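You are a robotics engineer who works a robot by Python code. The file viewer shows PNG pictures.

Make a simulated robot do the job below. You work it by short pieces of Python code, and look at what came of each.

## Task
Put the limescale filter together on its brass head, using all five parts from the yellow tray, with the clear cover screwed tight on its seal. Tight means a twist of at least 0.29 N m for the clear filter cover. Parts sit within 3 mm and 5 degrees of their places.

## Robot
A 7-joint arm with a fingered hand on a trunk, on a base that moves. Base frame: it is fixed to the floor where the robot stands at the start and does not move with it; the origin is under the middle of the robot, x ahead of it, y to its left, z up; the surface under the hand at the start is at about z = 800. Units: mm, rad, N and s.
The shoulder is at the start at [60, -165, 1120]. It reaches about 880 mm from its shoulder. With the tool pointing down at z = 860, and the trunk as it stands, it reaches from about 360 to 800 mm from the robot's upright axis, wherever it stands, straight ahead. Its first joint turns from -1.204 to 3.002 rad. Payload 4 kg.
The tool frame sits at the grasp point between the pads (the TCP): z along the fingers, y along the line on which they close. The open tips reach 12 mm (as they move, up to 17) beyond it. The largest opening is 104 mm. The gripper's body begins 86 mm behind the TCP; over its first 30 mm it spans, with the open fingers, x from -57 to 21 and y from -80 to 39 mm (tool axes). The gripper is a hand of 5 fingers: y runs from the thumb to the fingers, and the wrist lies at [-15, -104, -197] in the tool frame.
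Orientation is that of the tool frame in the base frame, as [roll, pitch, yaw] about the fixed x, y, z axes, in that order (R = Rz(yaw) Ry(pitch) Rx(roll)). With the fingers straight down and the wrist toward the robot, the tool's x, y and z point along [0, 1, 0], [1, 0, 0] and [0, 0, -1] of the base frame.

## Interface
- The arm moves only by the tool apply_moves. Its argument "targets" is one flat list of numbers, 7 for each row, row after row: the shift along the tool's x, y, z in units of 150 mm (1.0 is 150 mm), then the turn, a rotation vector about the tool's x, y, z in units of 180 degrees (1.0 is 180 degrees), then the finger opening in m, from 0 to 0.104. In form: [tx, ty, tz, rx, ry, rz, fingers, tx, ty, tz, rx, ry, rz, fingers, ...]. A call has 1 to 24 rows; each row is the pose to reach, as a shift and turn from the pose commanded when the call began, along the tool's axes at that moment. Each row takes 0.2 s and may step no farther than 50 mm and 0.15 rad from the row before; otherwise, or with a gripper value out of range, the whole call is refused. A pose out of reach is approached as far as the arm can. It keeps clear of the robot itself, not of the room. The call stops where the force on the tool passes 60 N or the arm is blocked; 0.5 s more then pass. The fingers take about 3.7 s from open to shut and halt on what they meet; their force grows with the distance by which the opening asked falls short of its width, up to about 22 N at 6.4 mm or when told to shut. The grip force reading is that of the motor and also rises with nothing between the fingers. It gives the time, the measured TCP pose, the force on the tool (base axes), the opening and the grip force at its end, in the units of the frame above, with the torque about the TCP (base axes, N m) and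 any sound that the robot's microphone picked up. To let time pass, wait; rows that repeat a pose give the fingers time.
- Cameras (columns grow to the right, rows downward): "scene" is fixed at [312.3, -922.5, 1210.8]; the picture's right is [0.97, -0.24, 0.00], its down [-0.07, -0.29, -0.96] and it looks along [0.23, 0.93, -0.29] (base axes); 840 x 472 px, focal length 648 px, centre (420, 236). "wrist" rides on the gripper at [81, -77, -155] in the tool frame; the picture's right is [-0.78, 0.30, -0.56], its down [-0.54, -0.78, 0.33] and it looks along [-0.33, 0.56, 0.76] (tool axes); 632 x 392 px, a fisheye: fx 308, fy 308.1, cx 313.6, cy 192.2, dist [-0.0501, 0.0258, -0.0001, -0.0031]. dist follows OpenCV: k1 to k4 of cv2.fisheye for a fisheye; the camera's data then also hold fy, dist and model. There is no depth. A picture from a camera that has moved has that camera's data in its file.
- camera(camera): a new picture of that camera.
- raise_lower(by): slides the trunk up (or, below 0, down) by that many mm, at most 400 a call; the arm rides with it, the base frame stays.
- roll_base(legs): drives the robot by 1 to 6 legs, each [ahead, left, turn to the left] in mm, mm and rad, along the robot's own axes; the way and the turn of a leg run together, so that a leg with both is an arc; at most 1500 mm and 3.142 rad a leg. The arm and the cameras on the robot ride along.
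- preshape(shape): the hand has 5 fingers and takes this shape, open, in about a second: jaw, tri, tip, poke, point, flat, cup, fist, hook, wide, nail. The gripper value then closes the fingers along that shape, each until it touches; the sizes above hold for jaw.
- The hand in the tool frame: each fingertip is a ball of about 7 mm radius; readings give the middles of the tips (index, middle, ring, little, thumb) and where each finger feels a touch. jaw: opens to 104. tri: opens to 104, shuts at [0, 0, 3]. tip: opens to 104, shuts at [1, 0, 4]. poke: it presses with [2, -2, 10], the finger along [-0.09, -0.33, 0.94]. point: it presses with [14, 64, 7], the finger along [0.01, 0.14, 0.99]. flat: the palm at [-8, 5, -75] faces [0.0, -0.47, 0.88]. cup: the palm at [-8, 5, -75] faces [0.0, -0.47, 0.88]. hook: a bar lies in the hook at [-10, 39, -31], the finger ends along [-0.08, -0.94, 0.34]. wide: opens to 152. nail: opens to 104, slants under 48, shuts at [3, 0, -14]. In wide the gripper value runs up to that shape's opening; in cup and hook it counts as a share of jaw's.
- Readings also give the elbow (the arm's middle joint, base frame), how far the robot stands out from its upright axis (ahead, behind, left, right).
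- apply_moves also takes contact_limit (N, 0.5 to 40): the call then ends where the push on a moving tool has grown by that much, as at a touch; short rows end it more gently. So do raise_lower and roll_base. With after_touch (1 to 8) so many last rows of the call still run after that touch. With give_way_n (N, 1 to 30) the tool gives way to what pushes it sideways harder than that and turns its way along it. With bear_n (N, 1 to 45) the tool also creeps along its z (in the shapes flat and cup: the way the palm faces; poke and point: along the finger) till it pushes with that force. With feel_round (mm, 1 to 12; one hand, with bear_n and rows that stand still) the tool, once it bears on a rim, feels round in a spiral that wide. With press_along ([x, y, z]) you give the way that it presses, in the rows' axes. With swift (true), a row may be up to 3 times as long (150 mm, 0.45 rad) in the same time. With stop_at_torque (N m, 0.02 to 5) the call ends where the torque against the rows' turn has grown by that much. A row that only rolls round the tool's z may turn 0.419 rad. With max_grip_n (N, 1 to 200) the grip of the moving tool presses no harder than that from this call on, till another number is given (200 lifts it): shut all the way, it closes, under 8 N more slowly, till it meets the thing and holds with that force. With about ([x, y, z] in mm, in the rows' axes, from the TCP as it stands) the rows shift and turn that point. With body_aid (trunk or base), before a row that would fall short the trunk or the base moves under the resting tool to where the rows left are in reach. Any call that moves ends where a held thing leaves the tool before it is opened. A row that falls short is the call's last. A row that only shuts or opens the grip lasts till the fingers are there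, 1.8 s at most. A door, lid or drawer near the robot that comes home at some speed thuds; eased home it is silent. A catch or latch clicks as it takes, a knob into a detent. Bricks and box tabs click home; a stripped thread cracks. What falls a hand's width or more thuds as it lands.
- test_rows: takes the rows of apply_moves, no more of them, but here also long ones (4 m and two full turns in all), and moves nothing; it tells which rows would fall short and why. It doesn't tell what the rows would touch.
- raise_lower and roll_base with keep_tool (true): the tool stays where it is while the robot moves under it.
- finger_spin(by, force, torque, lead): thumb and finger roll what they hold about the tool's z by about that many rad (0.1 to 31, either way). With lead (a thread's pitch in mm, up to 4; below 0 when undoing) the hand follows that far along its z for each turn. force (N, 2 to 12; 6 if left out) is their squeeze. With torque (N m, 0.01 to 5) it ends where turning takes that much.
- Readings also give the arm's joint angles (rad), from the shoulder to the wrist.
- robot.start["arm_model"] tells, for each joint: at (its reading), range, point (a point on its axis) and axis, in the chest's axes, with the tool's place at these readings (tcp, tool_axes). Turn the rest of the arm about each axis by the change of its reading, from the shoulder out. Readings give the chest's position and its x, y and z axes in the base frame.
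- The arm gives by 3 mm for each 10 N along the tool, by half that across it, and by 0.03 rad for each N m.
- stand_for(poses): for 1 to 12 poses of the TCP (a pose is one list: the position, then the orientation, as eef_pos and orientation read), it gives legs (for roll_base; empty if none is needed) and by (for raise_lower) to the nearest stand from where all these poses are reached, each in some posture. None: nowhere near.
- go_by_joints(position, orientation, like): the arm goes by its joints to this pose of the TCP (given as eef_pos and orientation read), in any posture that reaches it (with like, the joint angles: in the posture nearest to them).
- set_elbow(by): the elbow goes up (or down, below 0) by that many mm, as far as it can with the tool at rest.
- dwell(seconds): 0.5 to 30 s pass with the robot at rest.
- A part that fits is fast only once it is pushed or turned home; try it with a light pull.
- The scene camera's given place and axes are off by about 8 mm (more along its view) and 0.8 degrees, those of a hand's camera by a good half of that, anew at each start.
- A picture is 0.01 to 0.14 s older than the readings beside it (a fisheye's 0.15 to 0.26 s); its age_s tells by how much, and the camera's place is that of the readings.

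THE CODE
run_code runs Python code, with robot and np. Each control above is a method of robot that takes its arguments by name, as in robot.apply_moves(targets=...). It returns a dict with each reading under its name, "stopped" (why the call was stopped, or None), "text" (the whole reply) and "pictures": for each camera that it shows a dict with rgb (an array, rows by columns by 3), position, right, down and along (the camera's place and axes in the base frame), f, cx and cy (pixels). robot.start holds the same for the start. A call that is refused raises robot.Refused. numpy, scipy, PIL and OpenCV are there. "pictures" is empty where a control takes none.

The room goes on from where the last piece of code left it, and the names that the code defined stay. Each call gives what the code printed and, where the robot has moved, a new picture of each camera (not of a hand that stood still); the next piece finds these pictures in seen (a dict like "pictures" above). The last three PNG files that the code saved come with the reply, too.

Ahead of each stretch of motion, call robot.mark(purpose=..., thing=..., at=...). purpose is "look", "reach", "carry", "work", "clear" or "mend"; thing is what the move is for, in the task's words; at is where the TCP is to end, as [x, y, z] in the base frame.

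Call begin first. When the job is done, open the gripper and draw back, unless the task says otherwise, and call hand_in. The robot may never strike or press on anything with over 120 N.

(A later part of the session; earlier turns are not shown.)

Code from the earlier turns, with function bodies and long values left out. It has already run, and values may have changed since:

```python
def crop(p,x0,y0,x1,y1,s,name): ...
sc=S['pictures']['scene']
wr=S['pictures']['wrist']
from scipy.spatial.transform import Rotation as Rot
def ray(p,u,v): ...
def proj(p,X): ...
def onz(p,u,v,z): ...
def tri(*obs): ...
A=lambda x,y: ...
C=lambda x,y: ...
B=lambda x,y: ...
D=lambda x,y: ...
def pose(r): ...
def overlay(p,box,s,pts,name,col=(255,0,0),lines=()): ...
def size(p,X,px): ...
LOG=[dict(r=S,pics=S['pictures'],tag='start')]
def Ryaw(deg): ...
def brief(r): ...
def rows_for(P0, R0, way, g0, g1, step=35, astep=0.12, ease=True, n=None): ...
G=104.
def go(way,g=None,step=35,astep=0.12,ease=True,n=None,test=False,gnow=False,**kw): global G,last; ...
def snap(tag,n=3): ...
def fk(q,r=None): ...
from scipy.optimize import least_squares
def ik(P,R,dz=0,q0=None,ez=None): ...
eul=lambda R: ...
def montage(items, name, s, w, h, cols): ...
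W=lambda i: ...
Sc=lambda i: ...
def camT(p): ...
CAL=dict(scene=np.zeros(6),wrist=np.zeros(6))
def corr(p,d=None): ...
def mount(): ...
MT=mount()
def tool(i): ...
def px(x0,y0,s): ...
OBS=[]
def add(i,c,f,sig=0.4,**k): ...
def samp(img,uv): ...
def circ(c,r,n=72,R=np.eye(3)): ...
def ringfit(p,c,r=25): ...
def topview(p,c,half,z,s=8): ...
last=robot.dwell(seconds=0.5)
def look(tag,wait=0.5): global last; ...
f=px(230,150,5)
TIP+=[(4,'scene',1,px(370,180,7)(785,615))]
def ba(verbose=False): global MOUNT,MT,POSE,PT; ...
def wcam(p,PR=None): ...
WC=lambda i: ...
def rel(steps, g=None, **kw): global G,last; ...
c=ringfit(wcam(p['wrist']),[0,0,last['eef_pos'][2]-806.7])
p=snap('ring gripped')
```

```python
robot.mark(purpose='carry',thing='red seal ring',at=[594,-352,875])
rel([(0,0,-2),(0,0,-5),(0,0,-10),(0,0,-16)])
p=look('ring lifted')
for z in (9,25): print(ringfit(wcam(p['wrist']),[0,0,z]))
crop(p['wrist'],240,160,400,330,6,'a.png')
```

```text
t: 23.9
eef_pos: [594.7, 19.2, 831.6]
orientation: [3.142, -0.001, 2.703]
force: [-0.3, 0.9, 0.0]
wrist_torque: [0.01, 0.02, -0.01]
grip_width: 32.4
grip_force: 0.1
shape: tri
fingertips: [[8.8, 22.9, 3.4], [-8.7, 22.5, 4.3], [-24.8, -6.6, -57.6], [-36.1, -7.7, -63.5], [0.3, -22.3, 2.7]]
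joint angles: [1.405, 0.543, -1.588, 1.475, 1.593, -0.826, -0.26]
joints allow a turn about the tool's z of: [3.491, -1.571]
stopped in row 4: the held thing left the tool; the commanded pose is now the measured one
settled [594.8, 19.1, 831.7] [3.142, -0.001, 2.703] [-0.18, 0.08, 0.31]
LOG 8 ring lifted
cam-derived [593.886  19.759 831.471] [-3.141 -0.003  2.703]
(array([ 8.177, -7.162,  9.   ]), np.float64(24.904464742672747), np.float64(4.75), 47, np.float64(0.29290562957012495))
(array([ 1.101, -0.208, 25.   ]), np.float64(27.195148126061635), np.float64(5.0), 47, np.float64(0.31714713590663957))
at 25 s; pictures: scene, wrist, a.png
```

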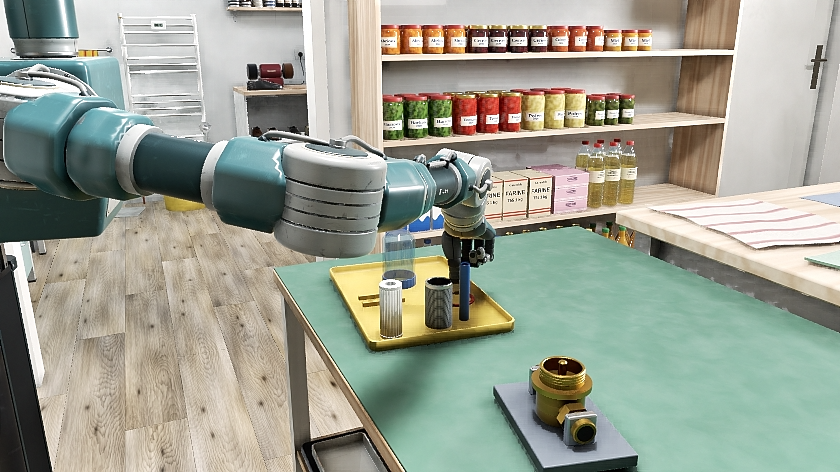

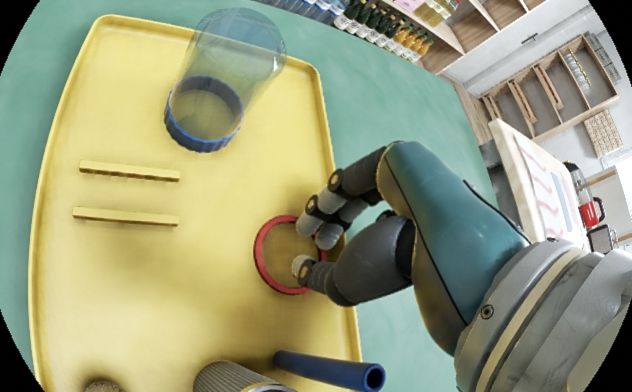

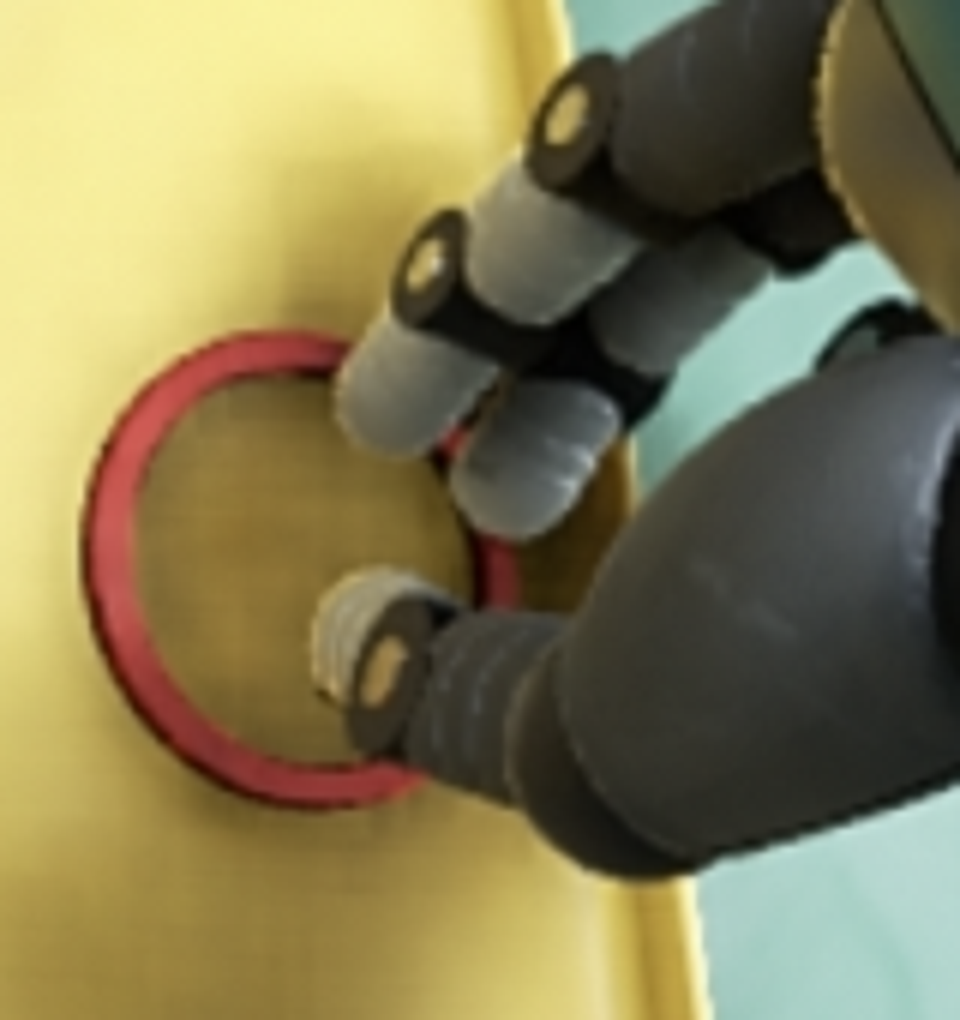

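```python
robot.mark(purpose='mend',thing='red seal ring',at=[594,20,815])
rel([(2,6,-5),(4,13,-9)],g=45)
last=robot.preshape(shape='tip'); brief(last); G=104
rel([(0,0,0),(-1,-3,1),(-2,-8,5),(-3.5,-13,12),(-3.5,-13,16)],g=63)
p=look('tip over ring')
print(ringfit(wcam(p['wrist']),[0,0,last['eef_pos'][2]-807.2]))
crop(p['wrist'],240,160,400,330,6,'a.png')
```

```text
t: 25.7
eef_pos: [595.6, 33.2, 839.4]
orientation: [3.142, -0.001, 2.703]
force: [0.5, 0.5, 0.5]
wrist_torque: [0.0, -0.02, 0.02]
grip_width: 42.3
grip_force: 0.0
shape: tri
fingertips: [[8.7, 28.6, 3.9], [-8.7, 29.6, 4.0], [-25.0, -7.2, -54.7], [-35.7, -7.9, -60.9], [-0.3, -30.1, 2.9]]
joint angles: [1.417, 0.513, -1.585, 1.463, 1.588, -0.836, -0.236]
joints allow a turn about the tool's z of: [3.316, -1.396]
t: 26.6
eef_pos: [595.4, 33.0, 839.1]
orientation: [3.142, -0.001, 2.703]
force: [0.8, -0.1, 0.1]
wrist_torque: [-0.01, 0.0, -0.01]
grip_width: 98.8
grip_force: 0.0
shape: tip
fingertips: [[-0.2, 57.6, 1.2], [-9.0, -4.3, -42.4], [-25.0, -7.2, -54.7], [-35.7, -7.9, -60.9], [-0.4, -59.5, 2.3]]
joint angles: [1.417, 0.513, -1.585, 1.463, 1.587, -0.836, -0.236]
t: 29.3
eef_pos: [594.5, 20.1, 823.4]
orientation: [3.142, -0.001, 2.703]
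force: [0.5, 1.3, -0.1]
wrist_torque: [-0.05, 0.0, -0.04]
grip_width: 64.4
grip_force: 0.0
shape: tip
fingertips: [[-0.4, 38.9, 4.3], [-9.0, -3.5, -47.3], [-25.0, -7.2, -54.7], [-35.7, -7.9, -60.9], [0.4, -38.4, 2.9]]
joint angles: [1.388, 0.543, -1.585, 1.471, 1.583, -0.819, -0.264]
joints allow a turn about the tool's z of: [3.491, -1.571]
settled [594.5, 20.2, 823.4] [3.142, -0.001, 2.703] [-0.18, -0.35, -0.77]
LOG 9 tip over ring
cam-derived [592.989  20.934 825.228] [-3.14  -0.004  2.702]
(array([ 1.274, -0.631, 16.2  ]), np.float64(26.898615540603384), np.float64(5.0), 69, np.float64(0.35046476121611736))
at 30 s; pictures: scene, wrist, a.png
```

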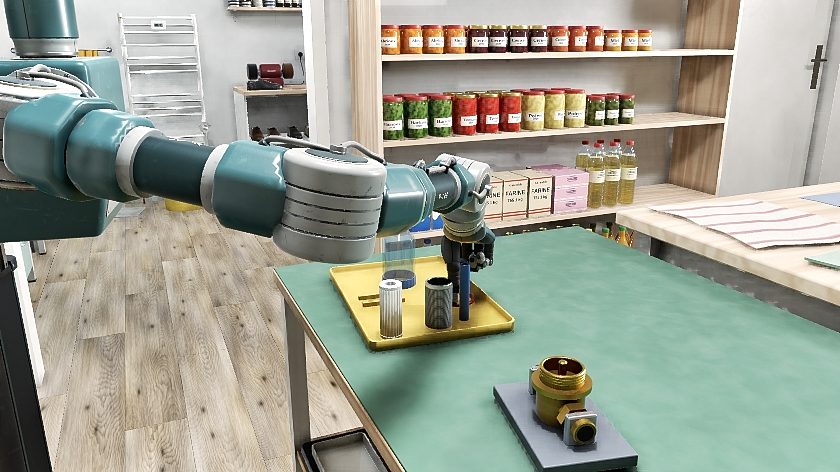

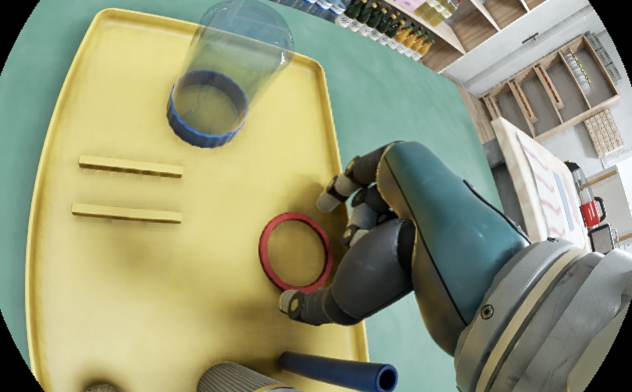

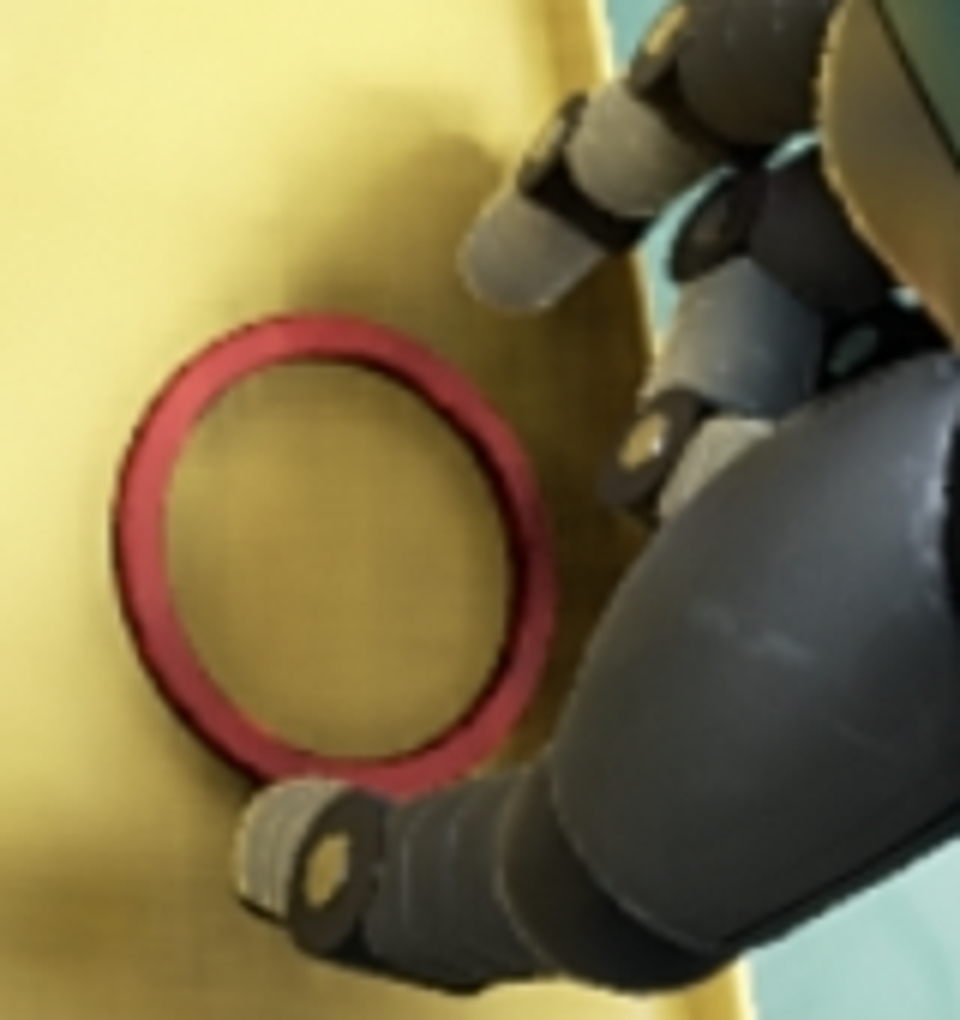

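```python
rel([(.6,-.4,3),(.9,-.5,5.5)]+[(.9,-.5,z) for z in np.arange(6.5,13,0.8)],contact_limit=5.0)
p=look('tip touch')
print(ringfit(wcam(p['wrist']),[0,0,7.5]))
```

```text
t: 32.6
eef_pos: [592.0, 20.3, 814.8]
orientation: [3.14, -0.003, 2.703]
force: [0.3, 0.4, 1.3]
wrist_torque: [0.08, -0.01, 0.0]
grip_width: 64.2
grip_force: 0.0
shape: tip
fingertips: [[-0.4, 38.9, 4.3], [-9.0, -3.5, -47.3], [-25.0, -7.2, -54.7], [-35.7, -7.9, -60.9], [0.4, -40.7, 2.9]]
touch: [[2.4, 41.6, 12.1], -, -, -, -]
joint angles: [1.372, 0.539, -1.585, 1.468, 1.573, -0.806, -0.267]
joints allow a turn about the tool's z of: [3.491, -1.571]
stopped in row 11: the force on the tool changed by as much as was asked; the commanded pose now lies on the row's line, as far along as the tool got
settled [592.4, 20.6, 816.4] [3.142, -0.001, 2.703] [-0.15, 0.04, 1.79]
LOG 10 tip touch
cam-derived [592.8    20.982 816.329] [-3.141 -0.002  2.701]
(array([ 0.563, -0.739,  7.5  ]), np.float64(26.756853341661866), np.float64(5.0), 72, np.float64(0.2619357101152384))
at 33 s; pictures: scene, wrist
```

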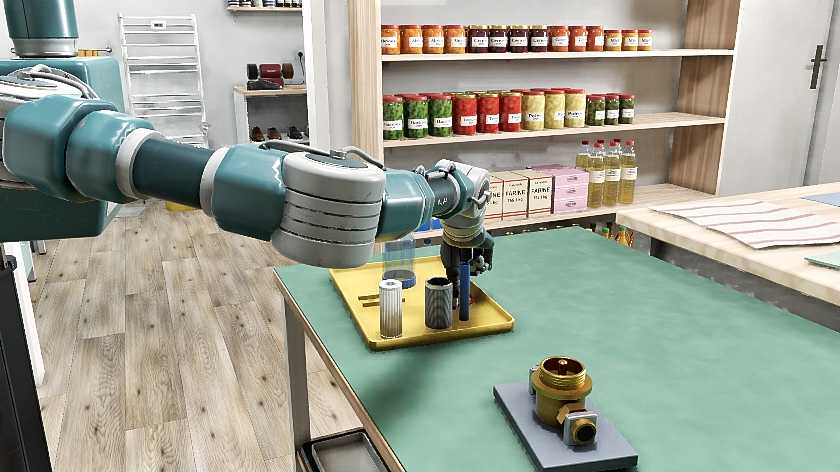

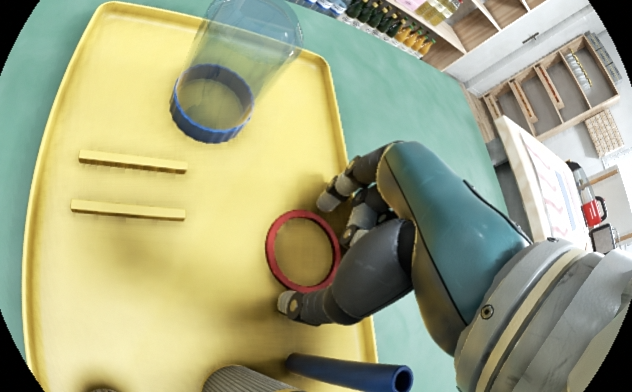

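```python
rel([(.4,-.4,1.2,-.012,0,0),(.4,-.4,2.2,-.016,0,0),(.4,-.4,2.2,-.016,0,0),(.4,-.4,2.2,-.016,0,0)])
rel([(0,0,0)]*3,g=0,max_grip_n=4)
p=snap('ring gripped 2')
crop(p['wrist'],240,160,400,330,6,'a.png')
```

```text
t: 34.3
eef_pos: [591.4, 19.9, 815.9]
orientation: [3.128, -0.002, 2.705]
force: [0.4, -0.1, 4.4]
mean force: [-0.2, 0.53, 4.38]
wrist_torque: [-0.09, 0.05, 0.03]
grip_width: 50.7
grip_force: 0.0
shape: tip
fingertips: [[0.0, 31.6, 4.3], [-9.0, -3.7, -47.4], [-24.3, -7.0, -57.2], [-35.5, -8.8, -62.8], [-0.1, -34.9, 1.9]]
touch: [[0.4, 30.3, 10.3], -, -, -, [3.8, -37.7, 11.2]]
joint angles: [1.365, 0.55, -1.578, 1.475, 1.573, -0.798, -0.274]
joints allow a turn about the tool's z of: [3.491, -1.571]
t: 35.2
eef_pos: [591.8, 19.3, 817.6]
orientation: [3.126, -0.002, 2.705]
force: [-1.3, -1.5, 7.2]
mean force: [-0.38, -0.2, 5.19]
wrist_torque: [-0.04, 0.02, -0.01]
grip_width: 46.2
grip_force: 4.0
shape: tip
fingertips: [[0.1, 28.9, 4.2], [-8.3, -3.7, -53.4], [-25.1, -6.7, -61.9], [-36.3, -7.3, -67.6], [0.0, -32.7, 3.7]]
touch: [[0.4, 26.5, 8.9], -, -, -, [1.8, -31.7, 9.0]]
joint angles: [1.365, 0.55, -1.578, 1.475, 1.574, -0.796, -0.274]
joints allow a turn about the tool's z of: [3.491, -1.571]
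LOG 11 ring gripped 2
at 35 s; pictures: scene, wrist, a.png
```

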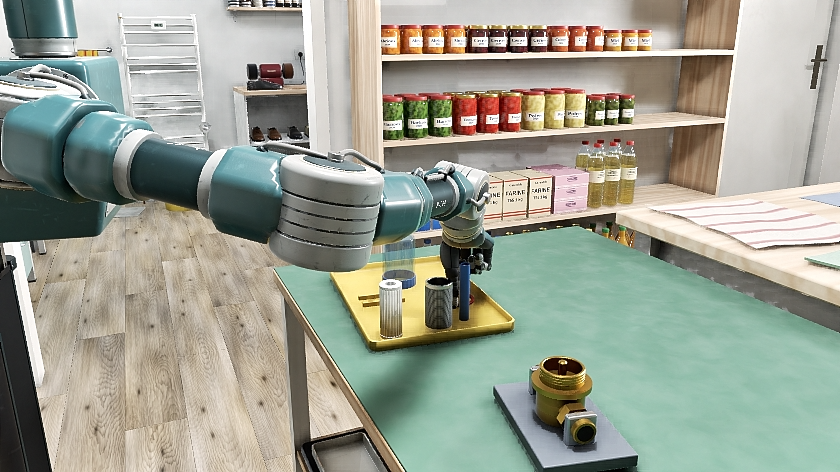

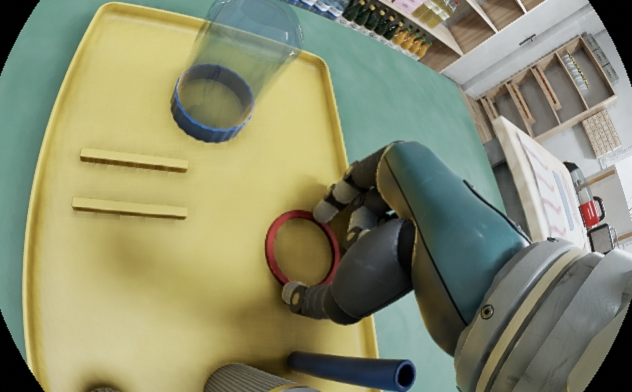

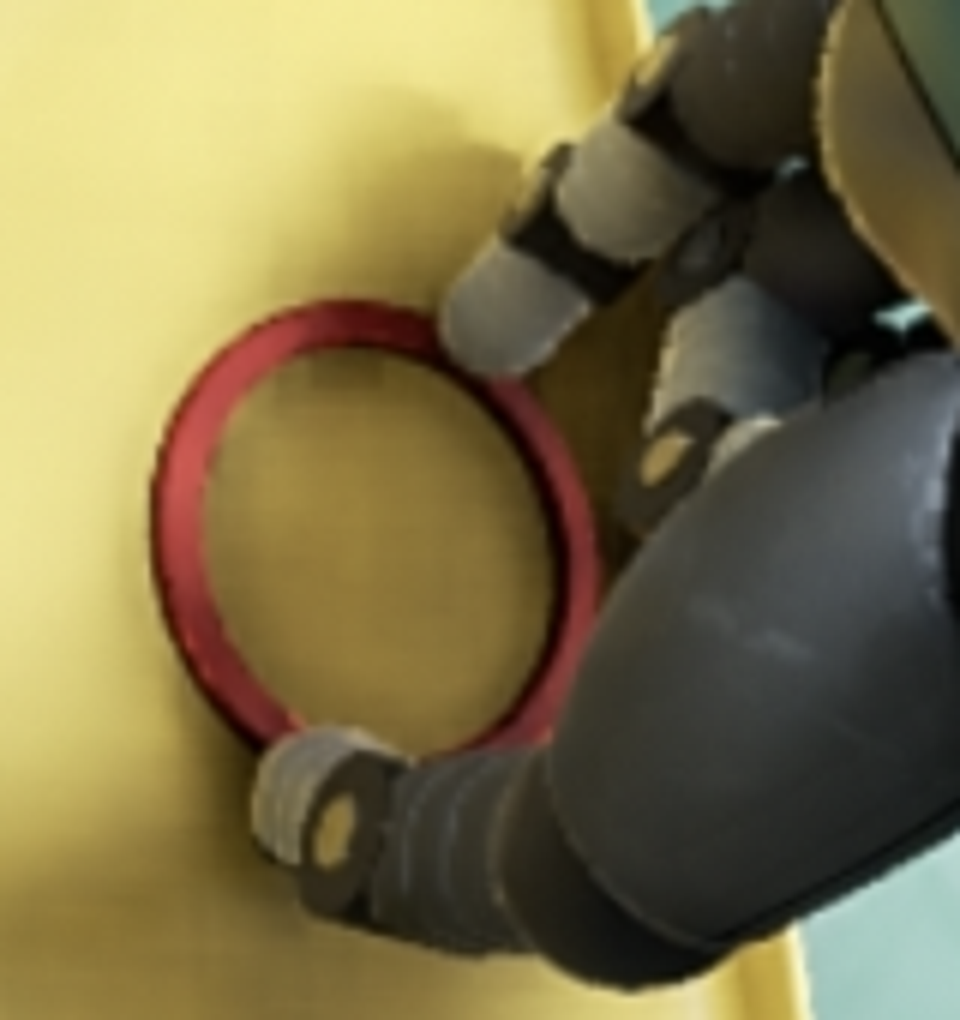

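```python
rel([(0,0,-1.5,.004,0,0),(0,0,-5,.010,0,0),(1,3,-13,.016,0,0),(2,9,-21,.016,0,0),(3,14,-26,.016,0,0)],g=66)
last=robot.preshape(shape='nail'); brief(last); G=104
rel([(0,0,0),(-1,-3,1),(-2,-8,5),(-3,-14,10),(-3,-15,13)],g=60)
p=look('nail over ring')
print(last['fingertips'],last['grip_width'])
print(ringfit(wcam(p['wrist']),[0,0,last['eef_pos'][2]-807.2]))
crop(p['wrist'],240,160,400,330,6,'a.png'); crop(p['scene'],420,220,510,320,10,'b.png')
```

```text
t: 36.6
eef_pos: [595.6, 33.1, 840.3]
orientation: [-3.14, -0.003, 2.705]
force: [-0.3, -0.1, -0.3]
wrist_torque: [-0.01, -0.01, 0.0]
grip_width: 67.7
grip_force: 0.0
shape: tip
fingertips: [[0.1, 39.5, 3.9], [-8.8, -4.5, -47.3], [-24.0, -6.5, -56.4], [-36.2, -7.5, -62.5], [0.3, -40.9, 2.3]]
joint angles: [1.405, 0.515, -1.564, 1.466, 1.574, -0.848, -0.232]
joints allow a turn about the tool's z of: [3.316, -1.571]
t: 37.5
eef_pos: [595.8, 32.9, 840.2]
orientation: [3.14, -0.003, 2.703]
force: [-0.2, 0.2, -0.2]
wrist_torque: [0.03, -0.01, -0.04]
grip_width: 95.9
grip_force: 0.2
shape: nail
fingertips: [[0.0, 56.0, 3.2], [-8.8, -4.5, -47.3], [-24.0, -6.5, -56.4], [-36.2, -7.5, -62.5], [0.2, -58.9, 1.8]]
joint angles: [1.405, 0.515, -1.564, 1.466, 1.574, -0.848, -0.232]
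t: 39.6
eef_pos: [591.7, 18.4, 825.9]
orientation: [3.139, -0.004, 2.704]
force: [0.9, 0.5, -0.2]
wrist_torque: [-0.02, -0.01, 0.01]
grip_width: 60.6
grip_force: 0.0
shape: nail
fingertips: [[0.5, 36.8, -5.0], [-8.8, -4.5, -47.3], [-24.0, -6.5, -56.4], [-36.2, -7.5, -62.5], [0.2, -37.9, -6.2]]
joint angles: [1.379, 0.552, -1.564, 1.485, 1.569, -0.833, -0.257]
joints allow a turn about the tool's z of: [3.491, -1.571]
settled [591.7, 18.6, 826.1] [3.141, -0.004, 2.701] [0.39, 0.22, -0.23]
LOG 12 nail over ring
cam-derived [590.414  19.843 826.508] [-3.141 -0.003  2.701]
[[0.5, 36.8, -5.0], [-8.8, -4.5, -47.3], [-24.0, -6.5, -56.4], [-36.2, -7.5, -62.5], [0.2, -37.9, -6.2]] 60.6
(array([-0.   ,  0.092, 18.9  ]), np.float64(26.93132053261015), np.float64(5.0), 67, np.float64(0.23604237848272597))
at 40 s; pictures: scene, wrist, a.png, b.png
```

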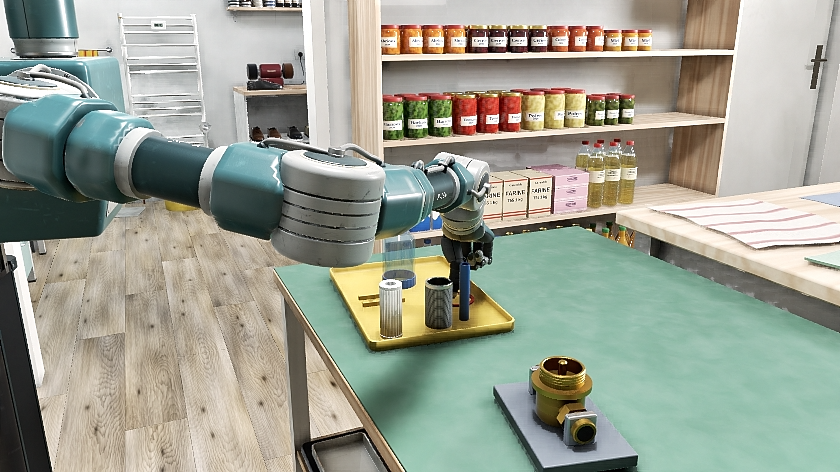

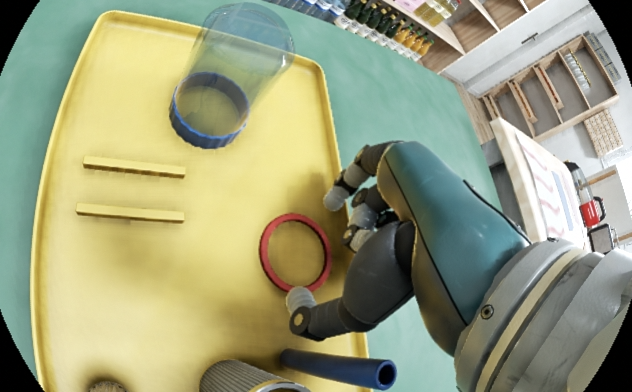

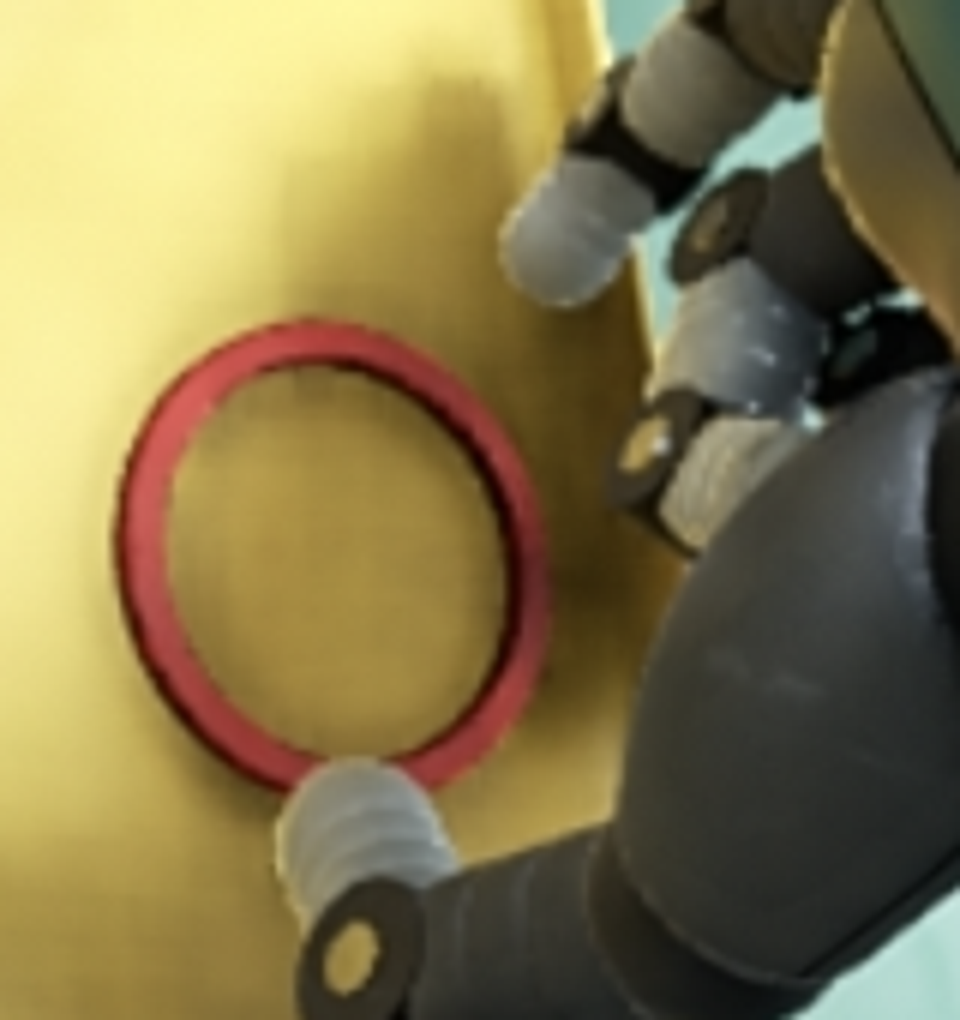

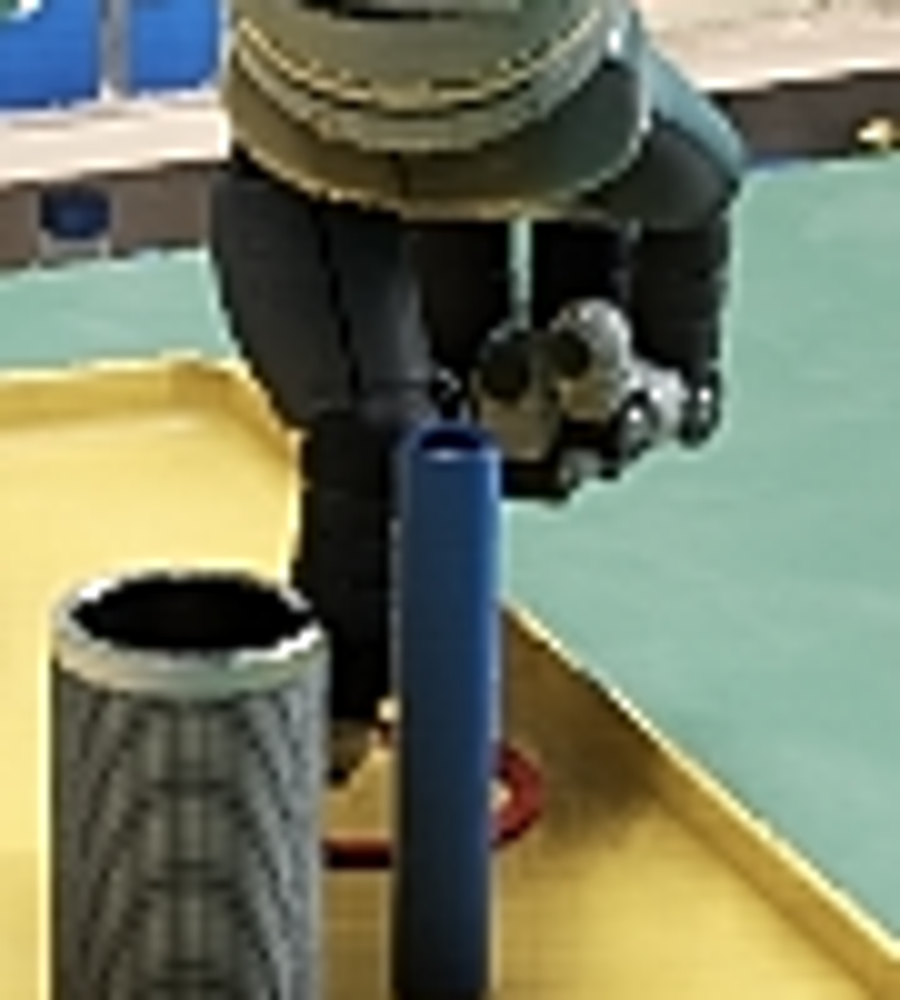

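```python
rel([(0,.4,4),(0,.5,8),(0,.5,11),(0,.5,13)],g=55)
p=look('nail near ring')
print(last['fingertips'],last['grip_width'])
print(ringfit(wcam(p['wrist']),[0,0,last['eef_pos'][2]-807.2]))
crop(p['wrist'],250,160,410,350,5.5,'a.png'); crop(p['scene'],420,220,510,320,10,'b.png')
```

```text
t: 41.4
eef_pos: [593.3, 19.8, 814.2]
orientation: [3.141, -0.004, 2.701]
force: [0.0, -1.2, -0.3]
wrist_torque: [-0.02, -0.04, -0.02]
grip_width: 56.7
grip_force: 0.1
shape: nail
fingertips: [[0.4, 31.6, -7.2], [-8.7, -3.9, -49.0], [-24.0, -6.0, -56.8], [-37.0, -8.2, -63.3], [-0.1, -34.0, -8.4]]
joint angles: [1.356, 0.543, -1.567, 1.47, 1.559, -0.817, -0.267]
joints allow a turn about the tool's z of: [3.491, -1.571]
settled [593.3, 19.3, 813.7] [3.14, -0.004, 2.705] [-0.08, -0.2, 0.08]
LOG 13 nail near ring
cam-derived [592.037  19.564 813.931] [ 3.141 -0.004  2.702]
[[-0.7, 34.5, -7.7], [-9.2, -3.6, -47.2], [-24.4, -7.4, -54.8], [-36.5, -7.2, -62.3], [-0.6, -35.2, -9.2]] 55.4
(array([ 0.11 , -0.693,  6.5  ]), np.float64(27.091124966126102), np.float64(5.0), 60, np.float64(0.18295276832344107))
at 42 s; pictures: scene, wrist, a.png, b.png
```

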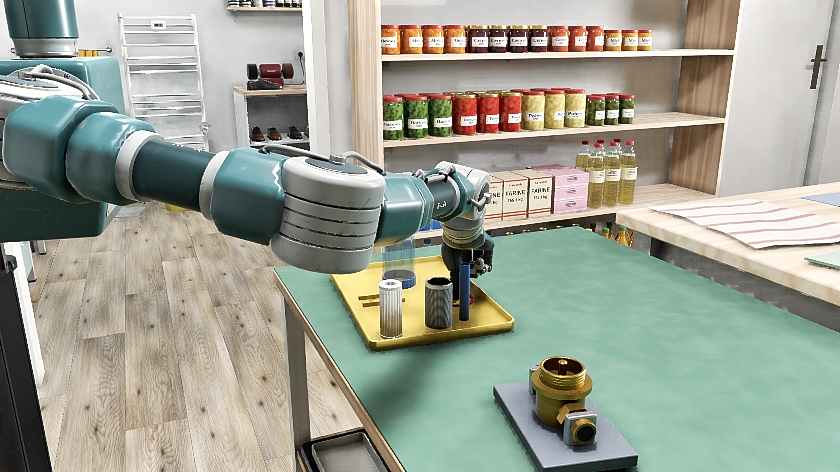

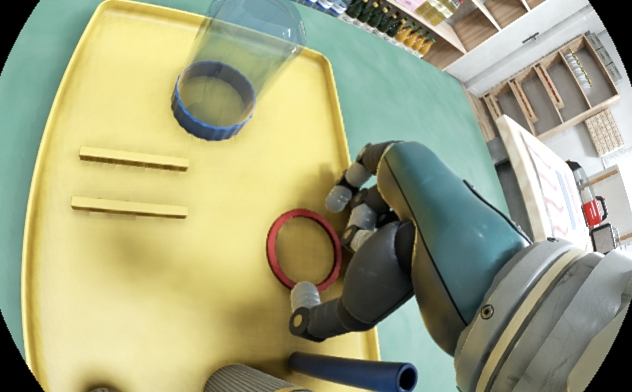

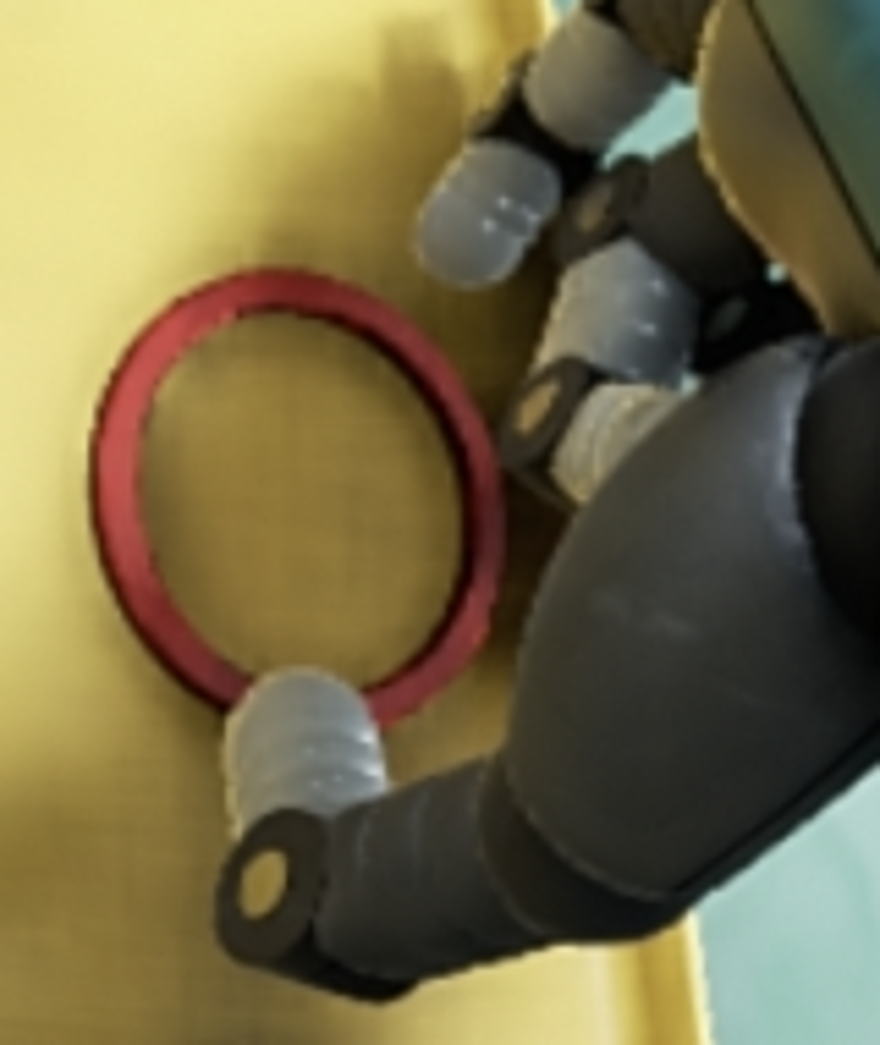

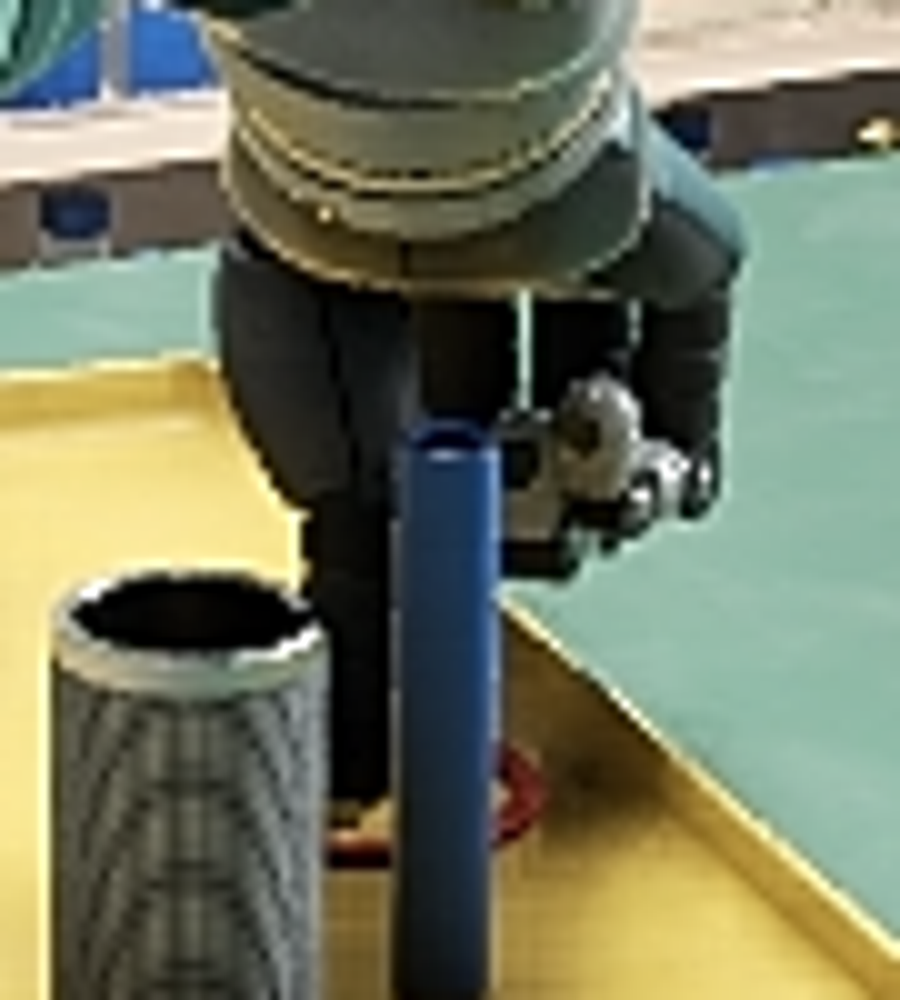

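```python
rel([(0.2,-.2,3),(0.3,-.3,6)]+[(.3,-.3,z) for z in np.arange(7.5,14,0.8)],contact_limit=3.0)
p=look('nail touch')
print(last['fingertips'],last['grip_width'],last.get('touch'))
print(ringfit(wcam(p['wrist']),[0,0,last['eef_pos'][2]-807.2]))
crop(p['wrist'],250,160,410,350,5.5,'a.png')
```

```text
t: 44.6
eef_pos: [590.3, 19.7, 804.5]
orientation: [3.14, -0.004, 2.705]
force: [-0.1, 0.2, 1.8]
wrist_torque: [0.02, 0.02, 0.01]
grip_width: 55.0
grip_force: 0.0
shape: nail
fingertips: [[0.1, 33.5, -9.6], [-9.2, -3.6, -47.2], [-24.4, -7.4, -54.8], [-36.5, -7.2, -62.3], [-0.6, -35.2, -9.2]]
touch: [[3.6, 33.0, -0.2], -, -, -, -]
joint angles: [1.337, 0.541, -1.567, 1.463, 1.548, -0.803, -0.274]
joints allow a turn about the tool's z of: [3.316, -1.571]
stopped in row 11: the force on the tool changed by as much as was asked; the commanded pose now lies on the row's line, as far along as the tool got
settled [590.3, 19.6, 804.5] [3.14, -0.004, 2.705] [-0.1, 0.29, 1.48]
LOG 14 nail touch
cam-derived [589.976  18.576 802.758] [ 3.141 -0.003  2.7  ]
[[0.5, 35.0, -9.2], [-9.2, -3.6, -47.2], [-24.4, -7.4, -54.8], [-36.5, -7.2, -62.3], [-0.6, -35.2, -9.2]] 55.0 [[3.2, 33.2, 0.0], None, None, None, None]
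(array([-1.012,  0.344, -2.7  ]), np.float64(27.12616755192477), np.float64(5.25), 54, np.float64(0.4616355942640586))
at 45 s; pictures: scene, wrist, a.png
```

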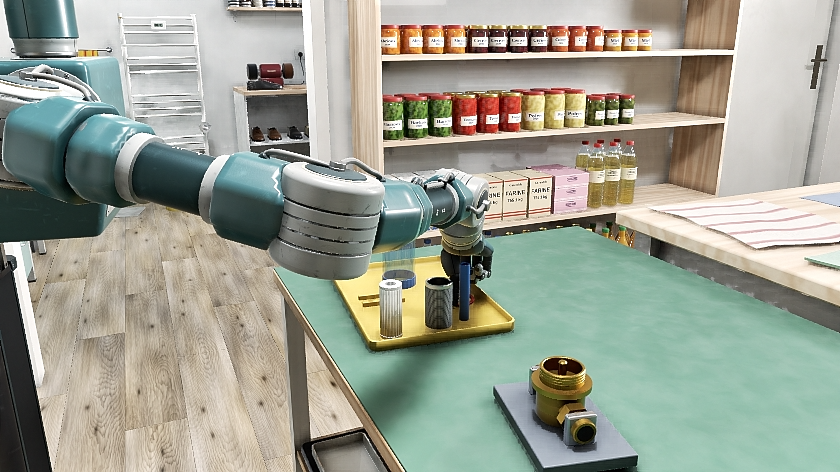

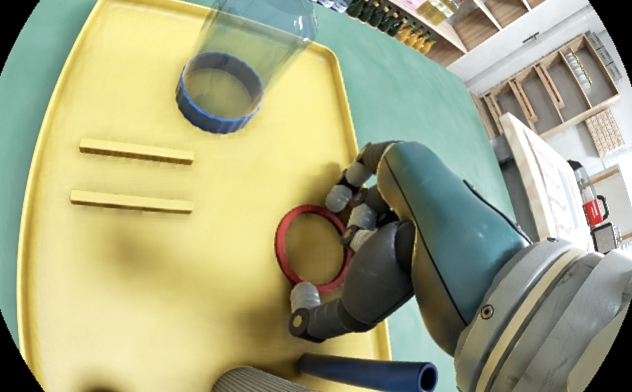

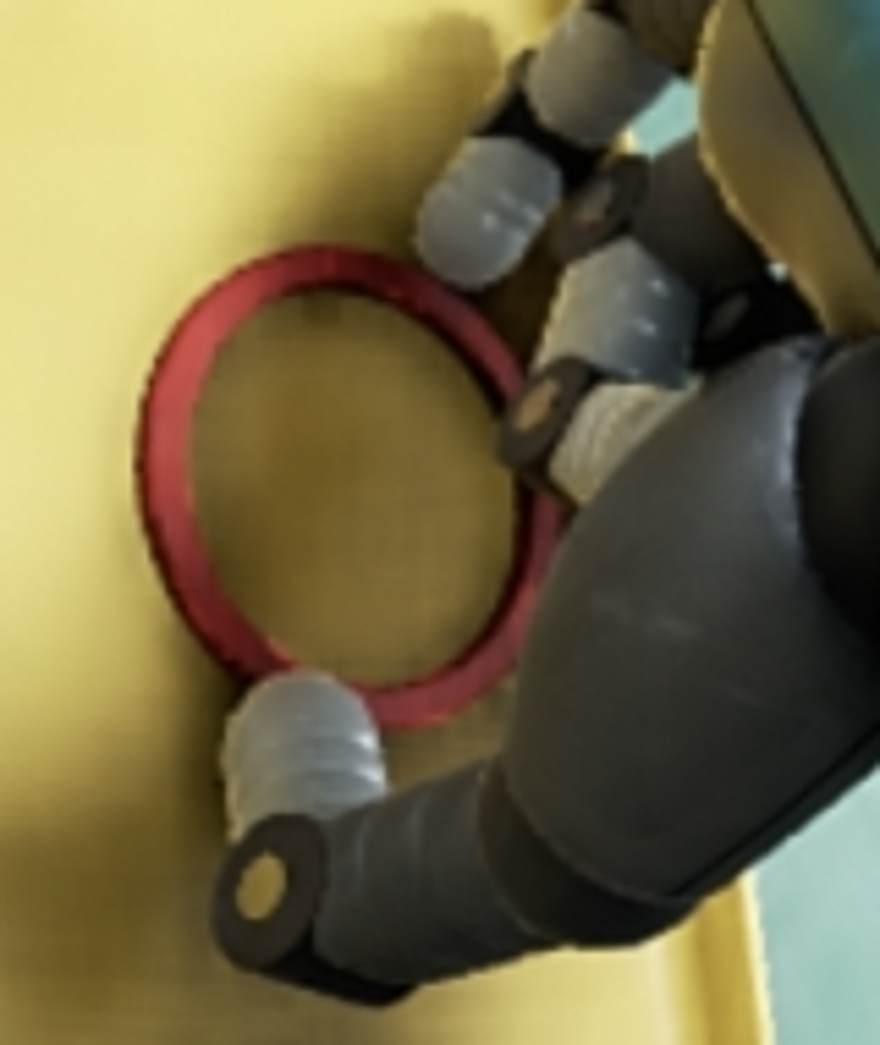

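```python
rel([(-.5,0,2,-.004,0,0),(-.6,0,3.4,-.007,0,0),(-.6,0,3.4,-.007,0,0),(-.6,0,3.4,-.007,0,0)],g=50,max_grip_n=5)
p=snap('nail half')
print(ringfit(wcam(p['wrist']),[0,0,-6.5]))
crop(p['wrist'],250,160,410,350,5.5,'a.png')
```

```text
t: 46.4
eef_pos: [591.8, 18.5, 801.0]
orientation: [3.139, -0.004, 2.702]
force: [-1.4, -1.1, 3.9]
mean force: [-0.98, -0.38, 3.72]
wrist_torque: [0.01, -0.01, 0.02]
grip_width: 53.1
grip_force: 5.1
shape: nail
fingertips: [[0.1, 31.9, -10.3], [-9.5, -4.5, -55.1], [-25.3, -6.9, -62.7], [-36.3, -6.8, -68.0], [-0.1, -33.1, -10.8]]
touch: [[0.1, 28.3, -5.3], -, -, -, [1.3, -29.2, -6.5]]
joint angles: [1.332, 0.539, -1.566, 1.456, 1.55, -0.799, -0.283]
joints allow a turn about the tool's z of: [3.491, -1.571]
LOG 15 nail half
(array([ 1.173, -0.45 , -6.5  ]), np.float64(26.731930630112547), np.float64(4.875), 42, np.float64(0.23523494453804225))
at 46 s; pictures: scene, wrist, a.png
```

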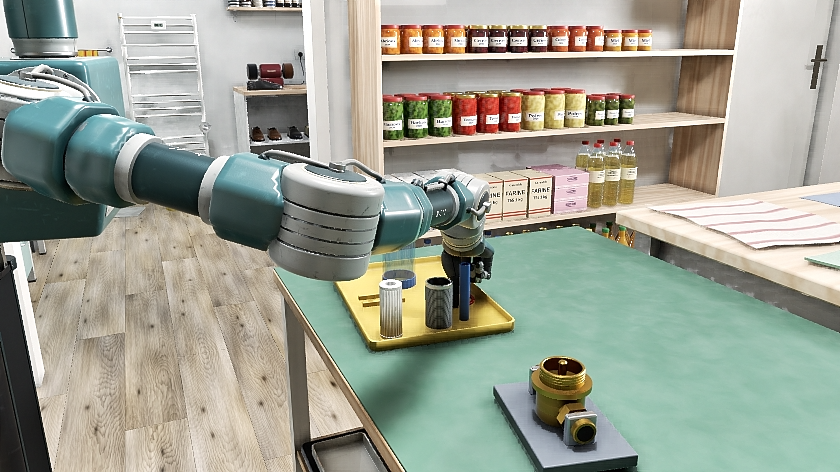

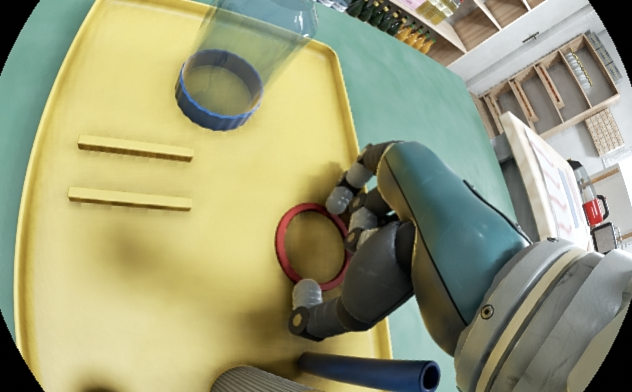

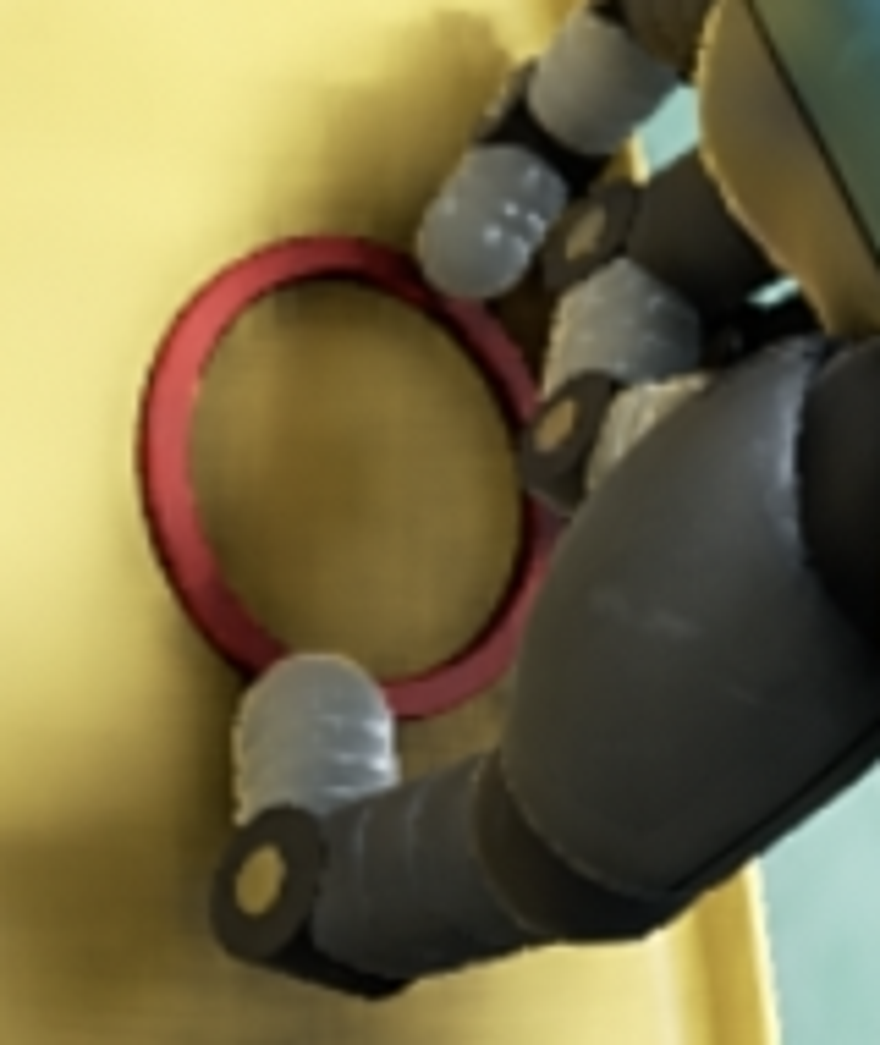

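```python
rel([(0,0,0.3)]*2,g=0,max_grip_n=8)
robot.mark(purpose='carry',thing='red seal ring',at=[594,-352,862])
rel([(0,0,-1),(0,0,-2.5),(0,0,-5),(0,0,-9),(0,0,-14)])
p=look('ring lifted 3'); print(last['grip_width'],last['grip_force'],last.get('touch'))
for z in (-6,8): print(ringfit(wcam(p['wrist']),[0,0,z]))
crop(p['wrist'],250,160,410,350,5.5,'a.png')
```

```text
t: 47.1
eef_pos: [591.8, 18.5, 801.0]
orientation: [3.139, -0.004, 2.702]
force: [-0.7, -0.4, 3.7]
wrist_torque: [0.02, -0.03, -0.04]
grip_width: 52.8
grip_force: 5.3
shape: nail
fingertips: [[0.1, 31.9, -10.3], [-9.6, -2.5, -55.2], [-24.6, -4.7, -62.4], [-36.3, -5.6, -67.7], [-0.1, -33.1, -10.8]]
touch: [[0.4, 27.6, -4.8], -, -, -, [0.9, -29.0, -6.7]]
joint angles: [1.332, 0.539, -1.566, 1.456, 1.55, -0.799, -0.283]
joints allow a turn about the tool's z of: [3.491, -1.571]
t: 48.6
eef_pos: [590.4, 18.5, 812.6]
orientation: [3.141, -0.004, 2.702]
force: [-0.1, -0.2, -0.7]
wrist_torque: [0.03, -0.01, 0.01]
grip_width: 53.1
grip_force: 8.3
shape: nail
fingertips: [[0.1, 31.9, -10.3], [-9.3, -2.5, -57.9], [-25.5, -4.9, -65.4], [-37.2, -6.0, -70.4], [-0.1, -33.1, -10.8]]
touch: [[-1.5, 29.2, -4.1], -, -, -, [0.3, -28.4, -4.2]]
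joint angles: [1.349, 0.546, -1.559, 1.473, 1.55, -0.82, -0.265]
joints allow a turn about the tool's z of: [3.491, -1.571]
settled [590.3, 18.7, 812.5] [3.141, -0.004, 2.702] [0.08, -0.12, -0.09]
LOG 16 ring lifted 3
cam-derived [589.821  19.093 812.632] [-3.141 -0.003  2.701]
53.1 8.4 [[-2.4, 29.2, -3.6], None, None, None, [0.5, -29.6, -3.5]]
(array([ 1.947, -1.254, -6.   ]), np.float64(26.55088603091146), np.float64(5.5), 58, np.float64(0.4342030073477426))
(array([-5.383,  5.925,  8.   ]), np.float64(28.888451347170747), np.float64(6.0), 58, np.float64(0.46849349988440186))
at 49 s; pictures: scene, wrist, a.png
```

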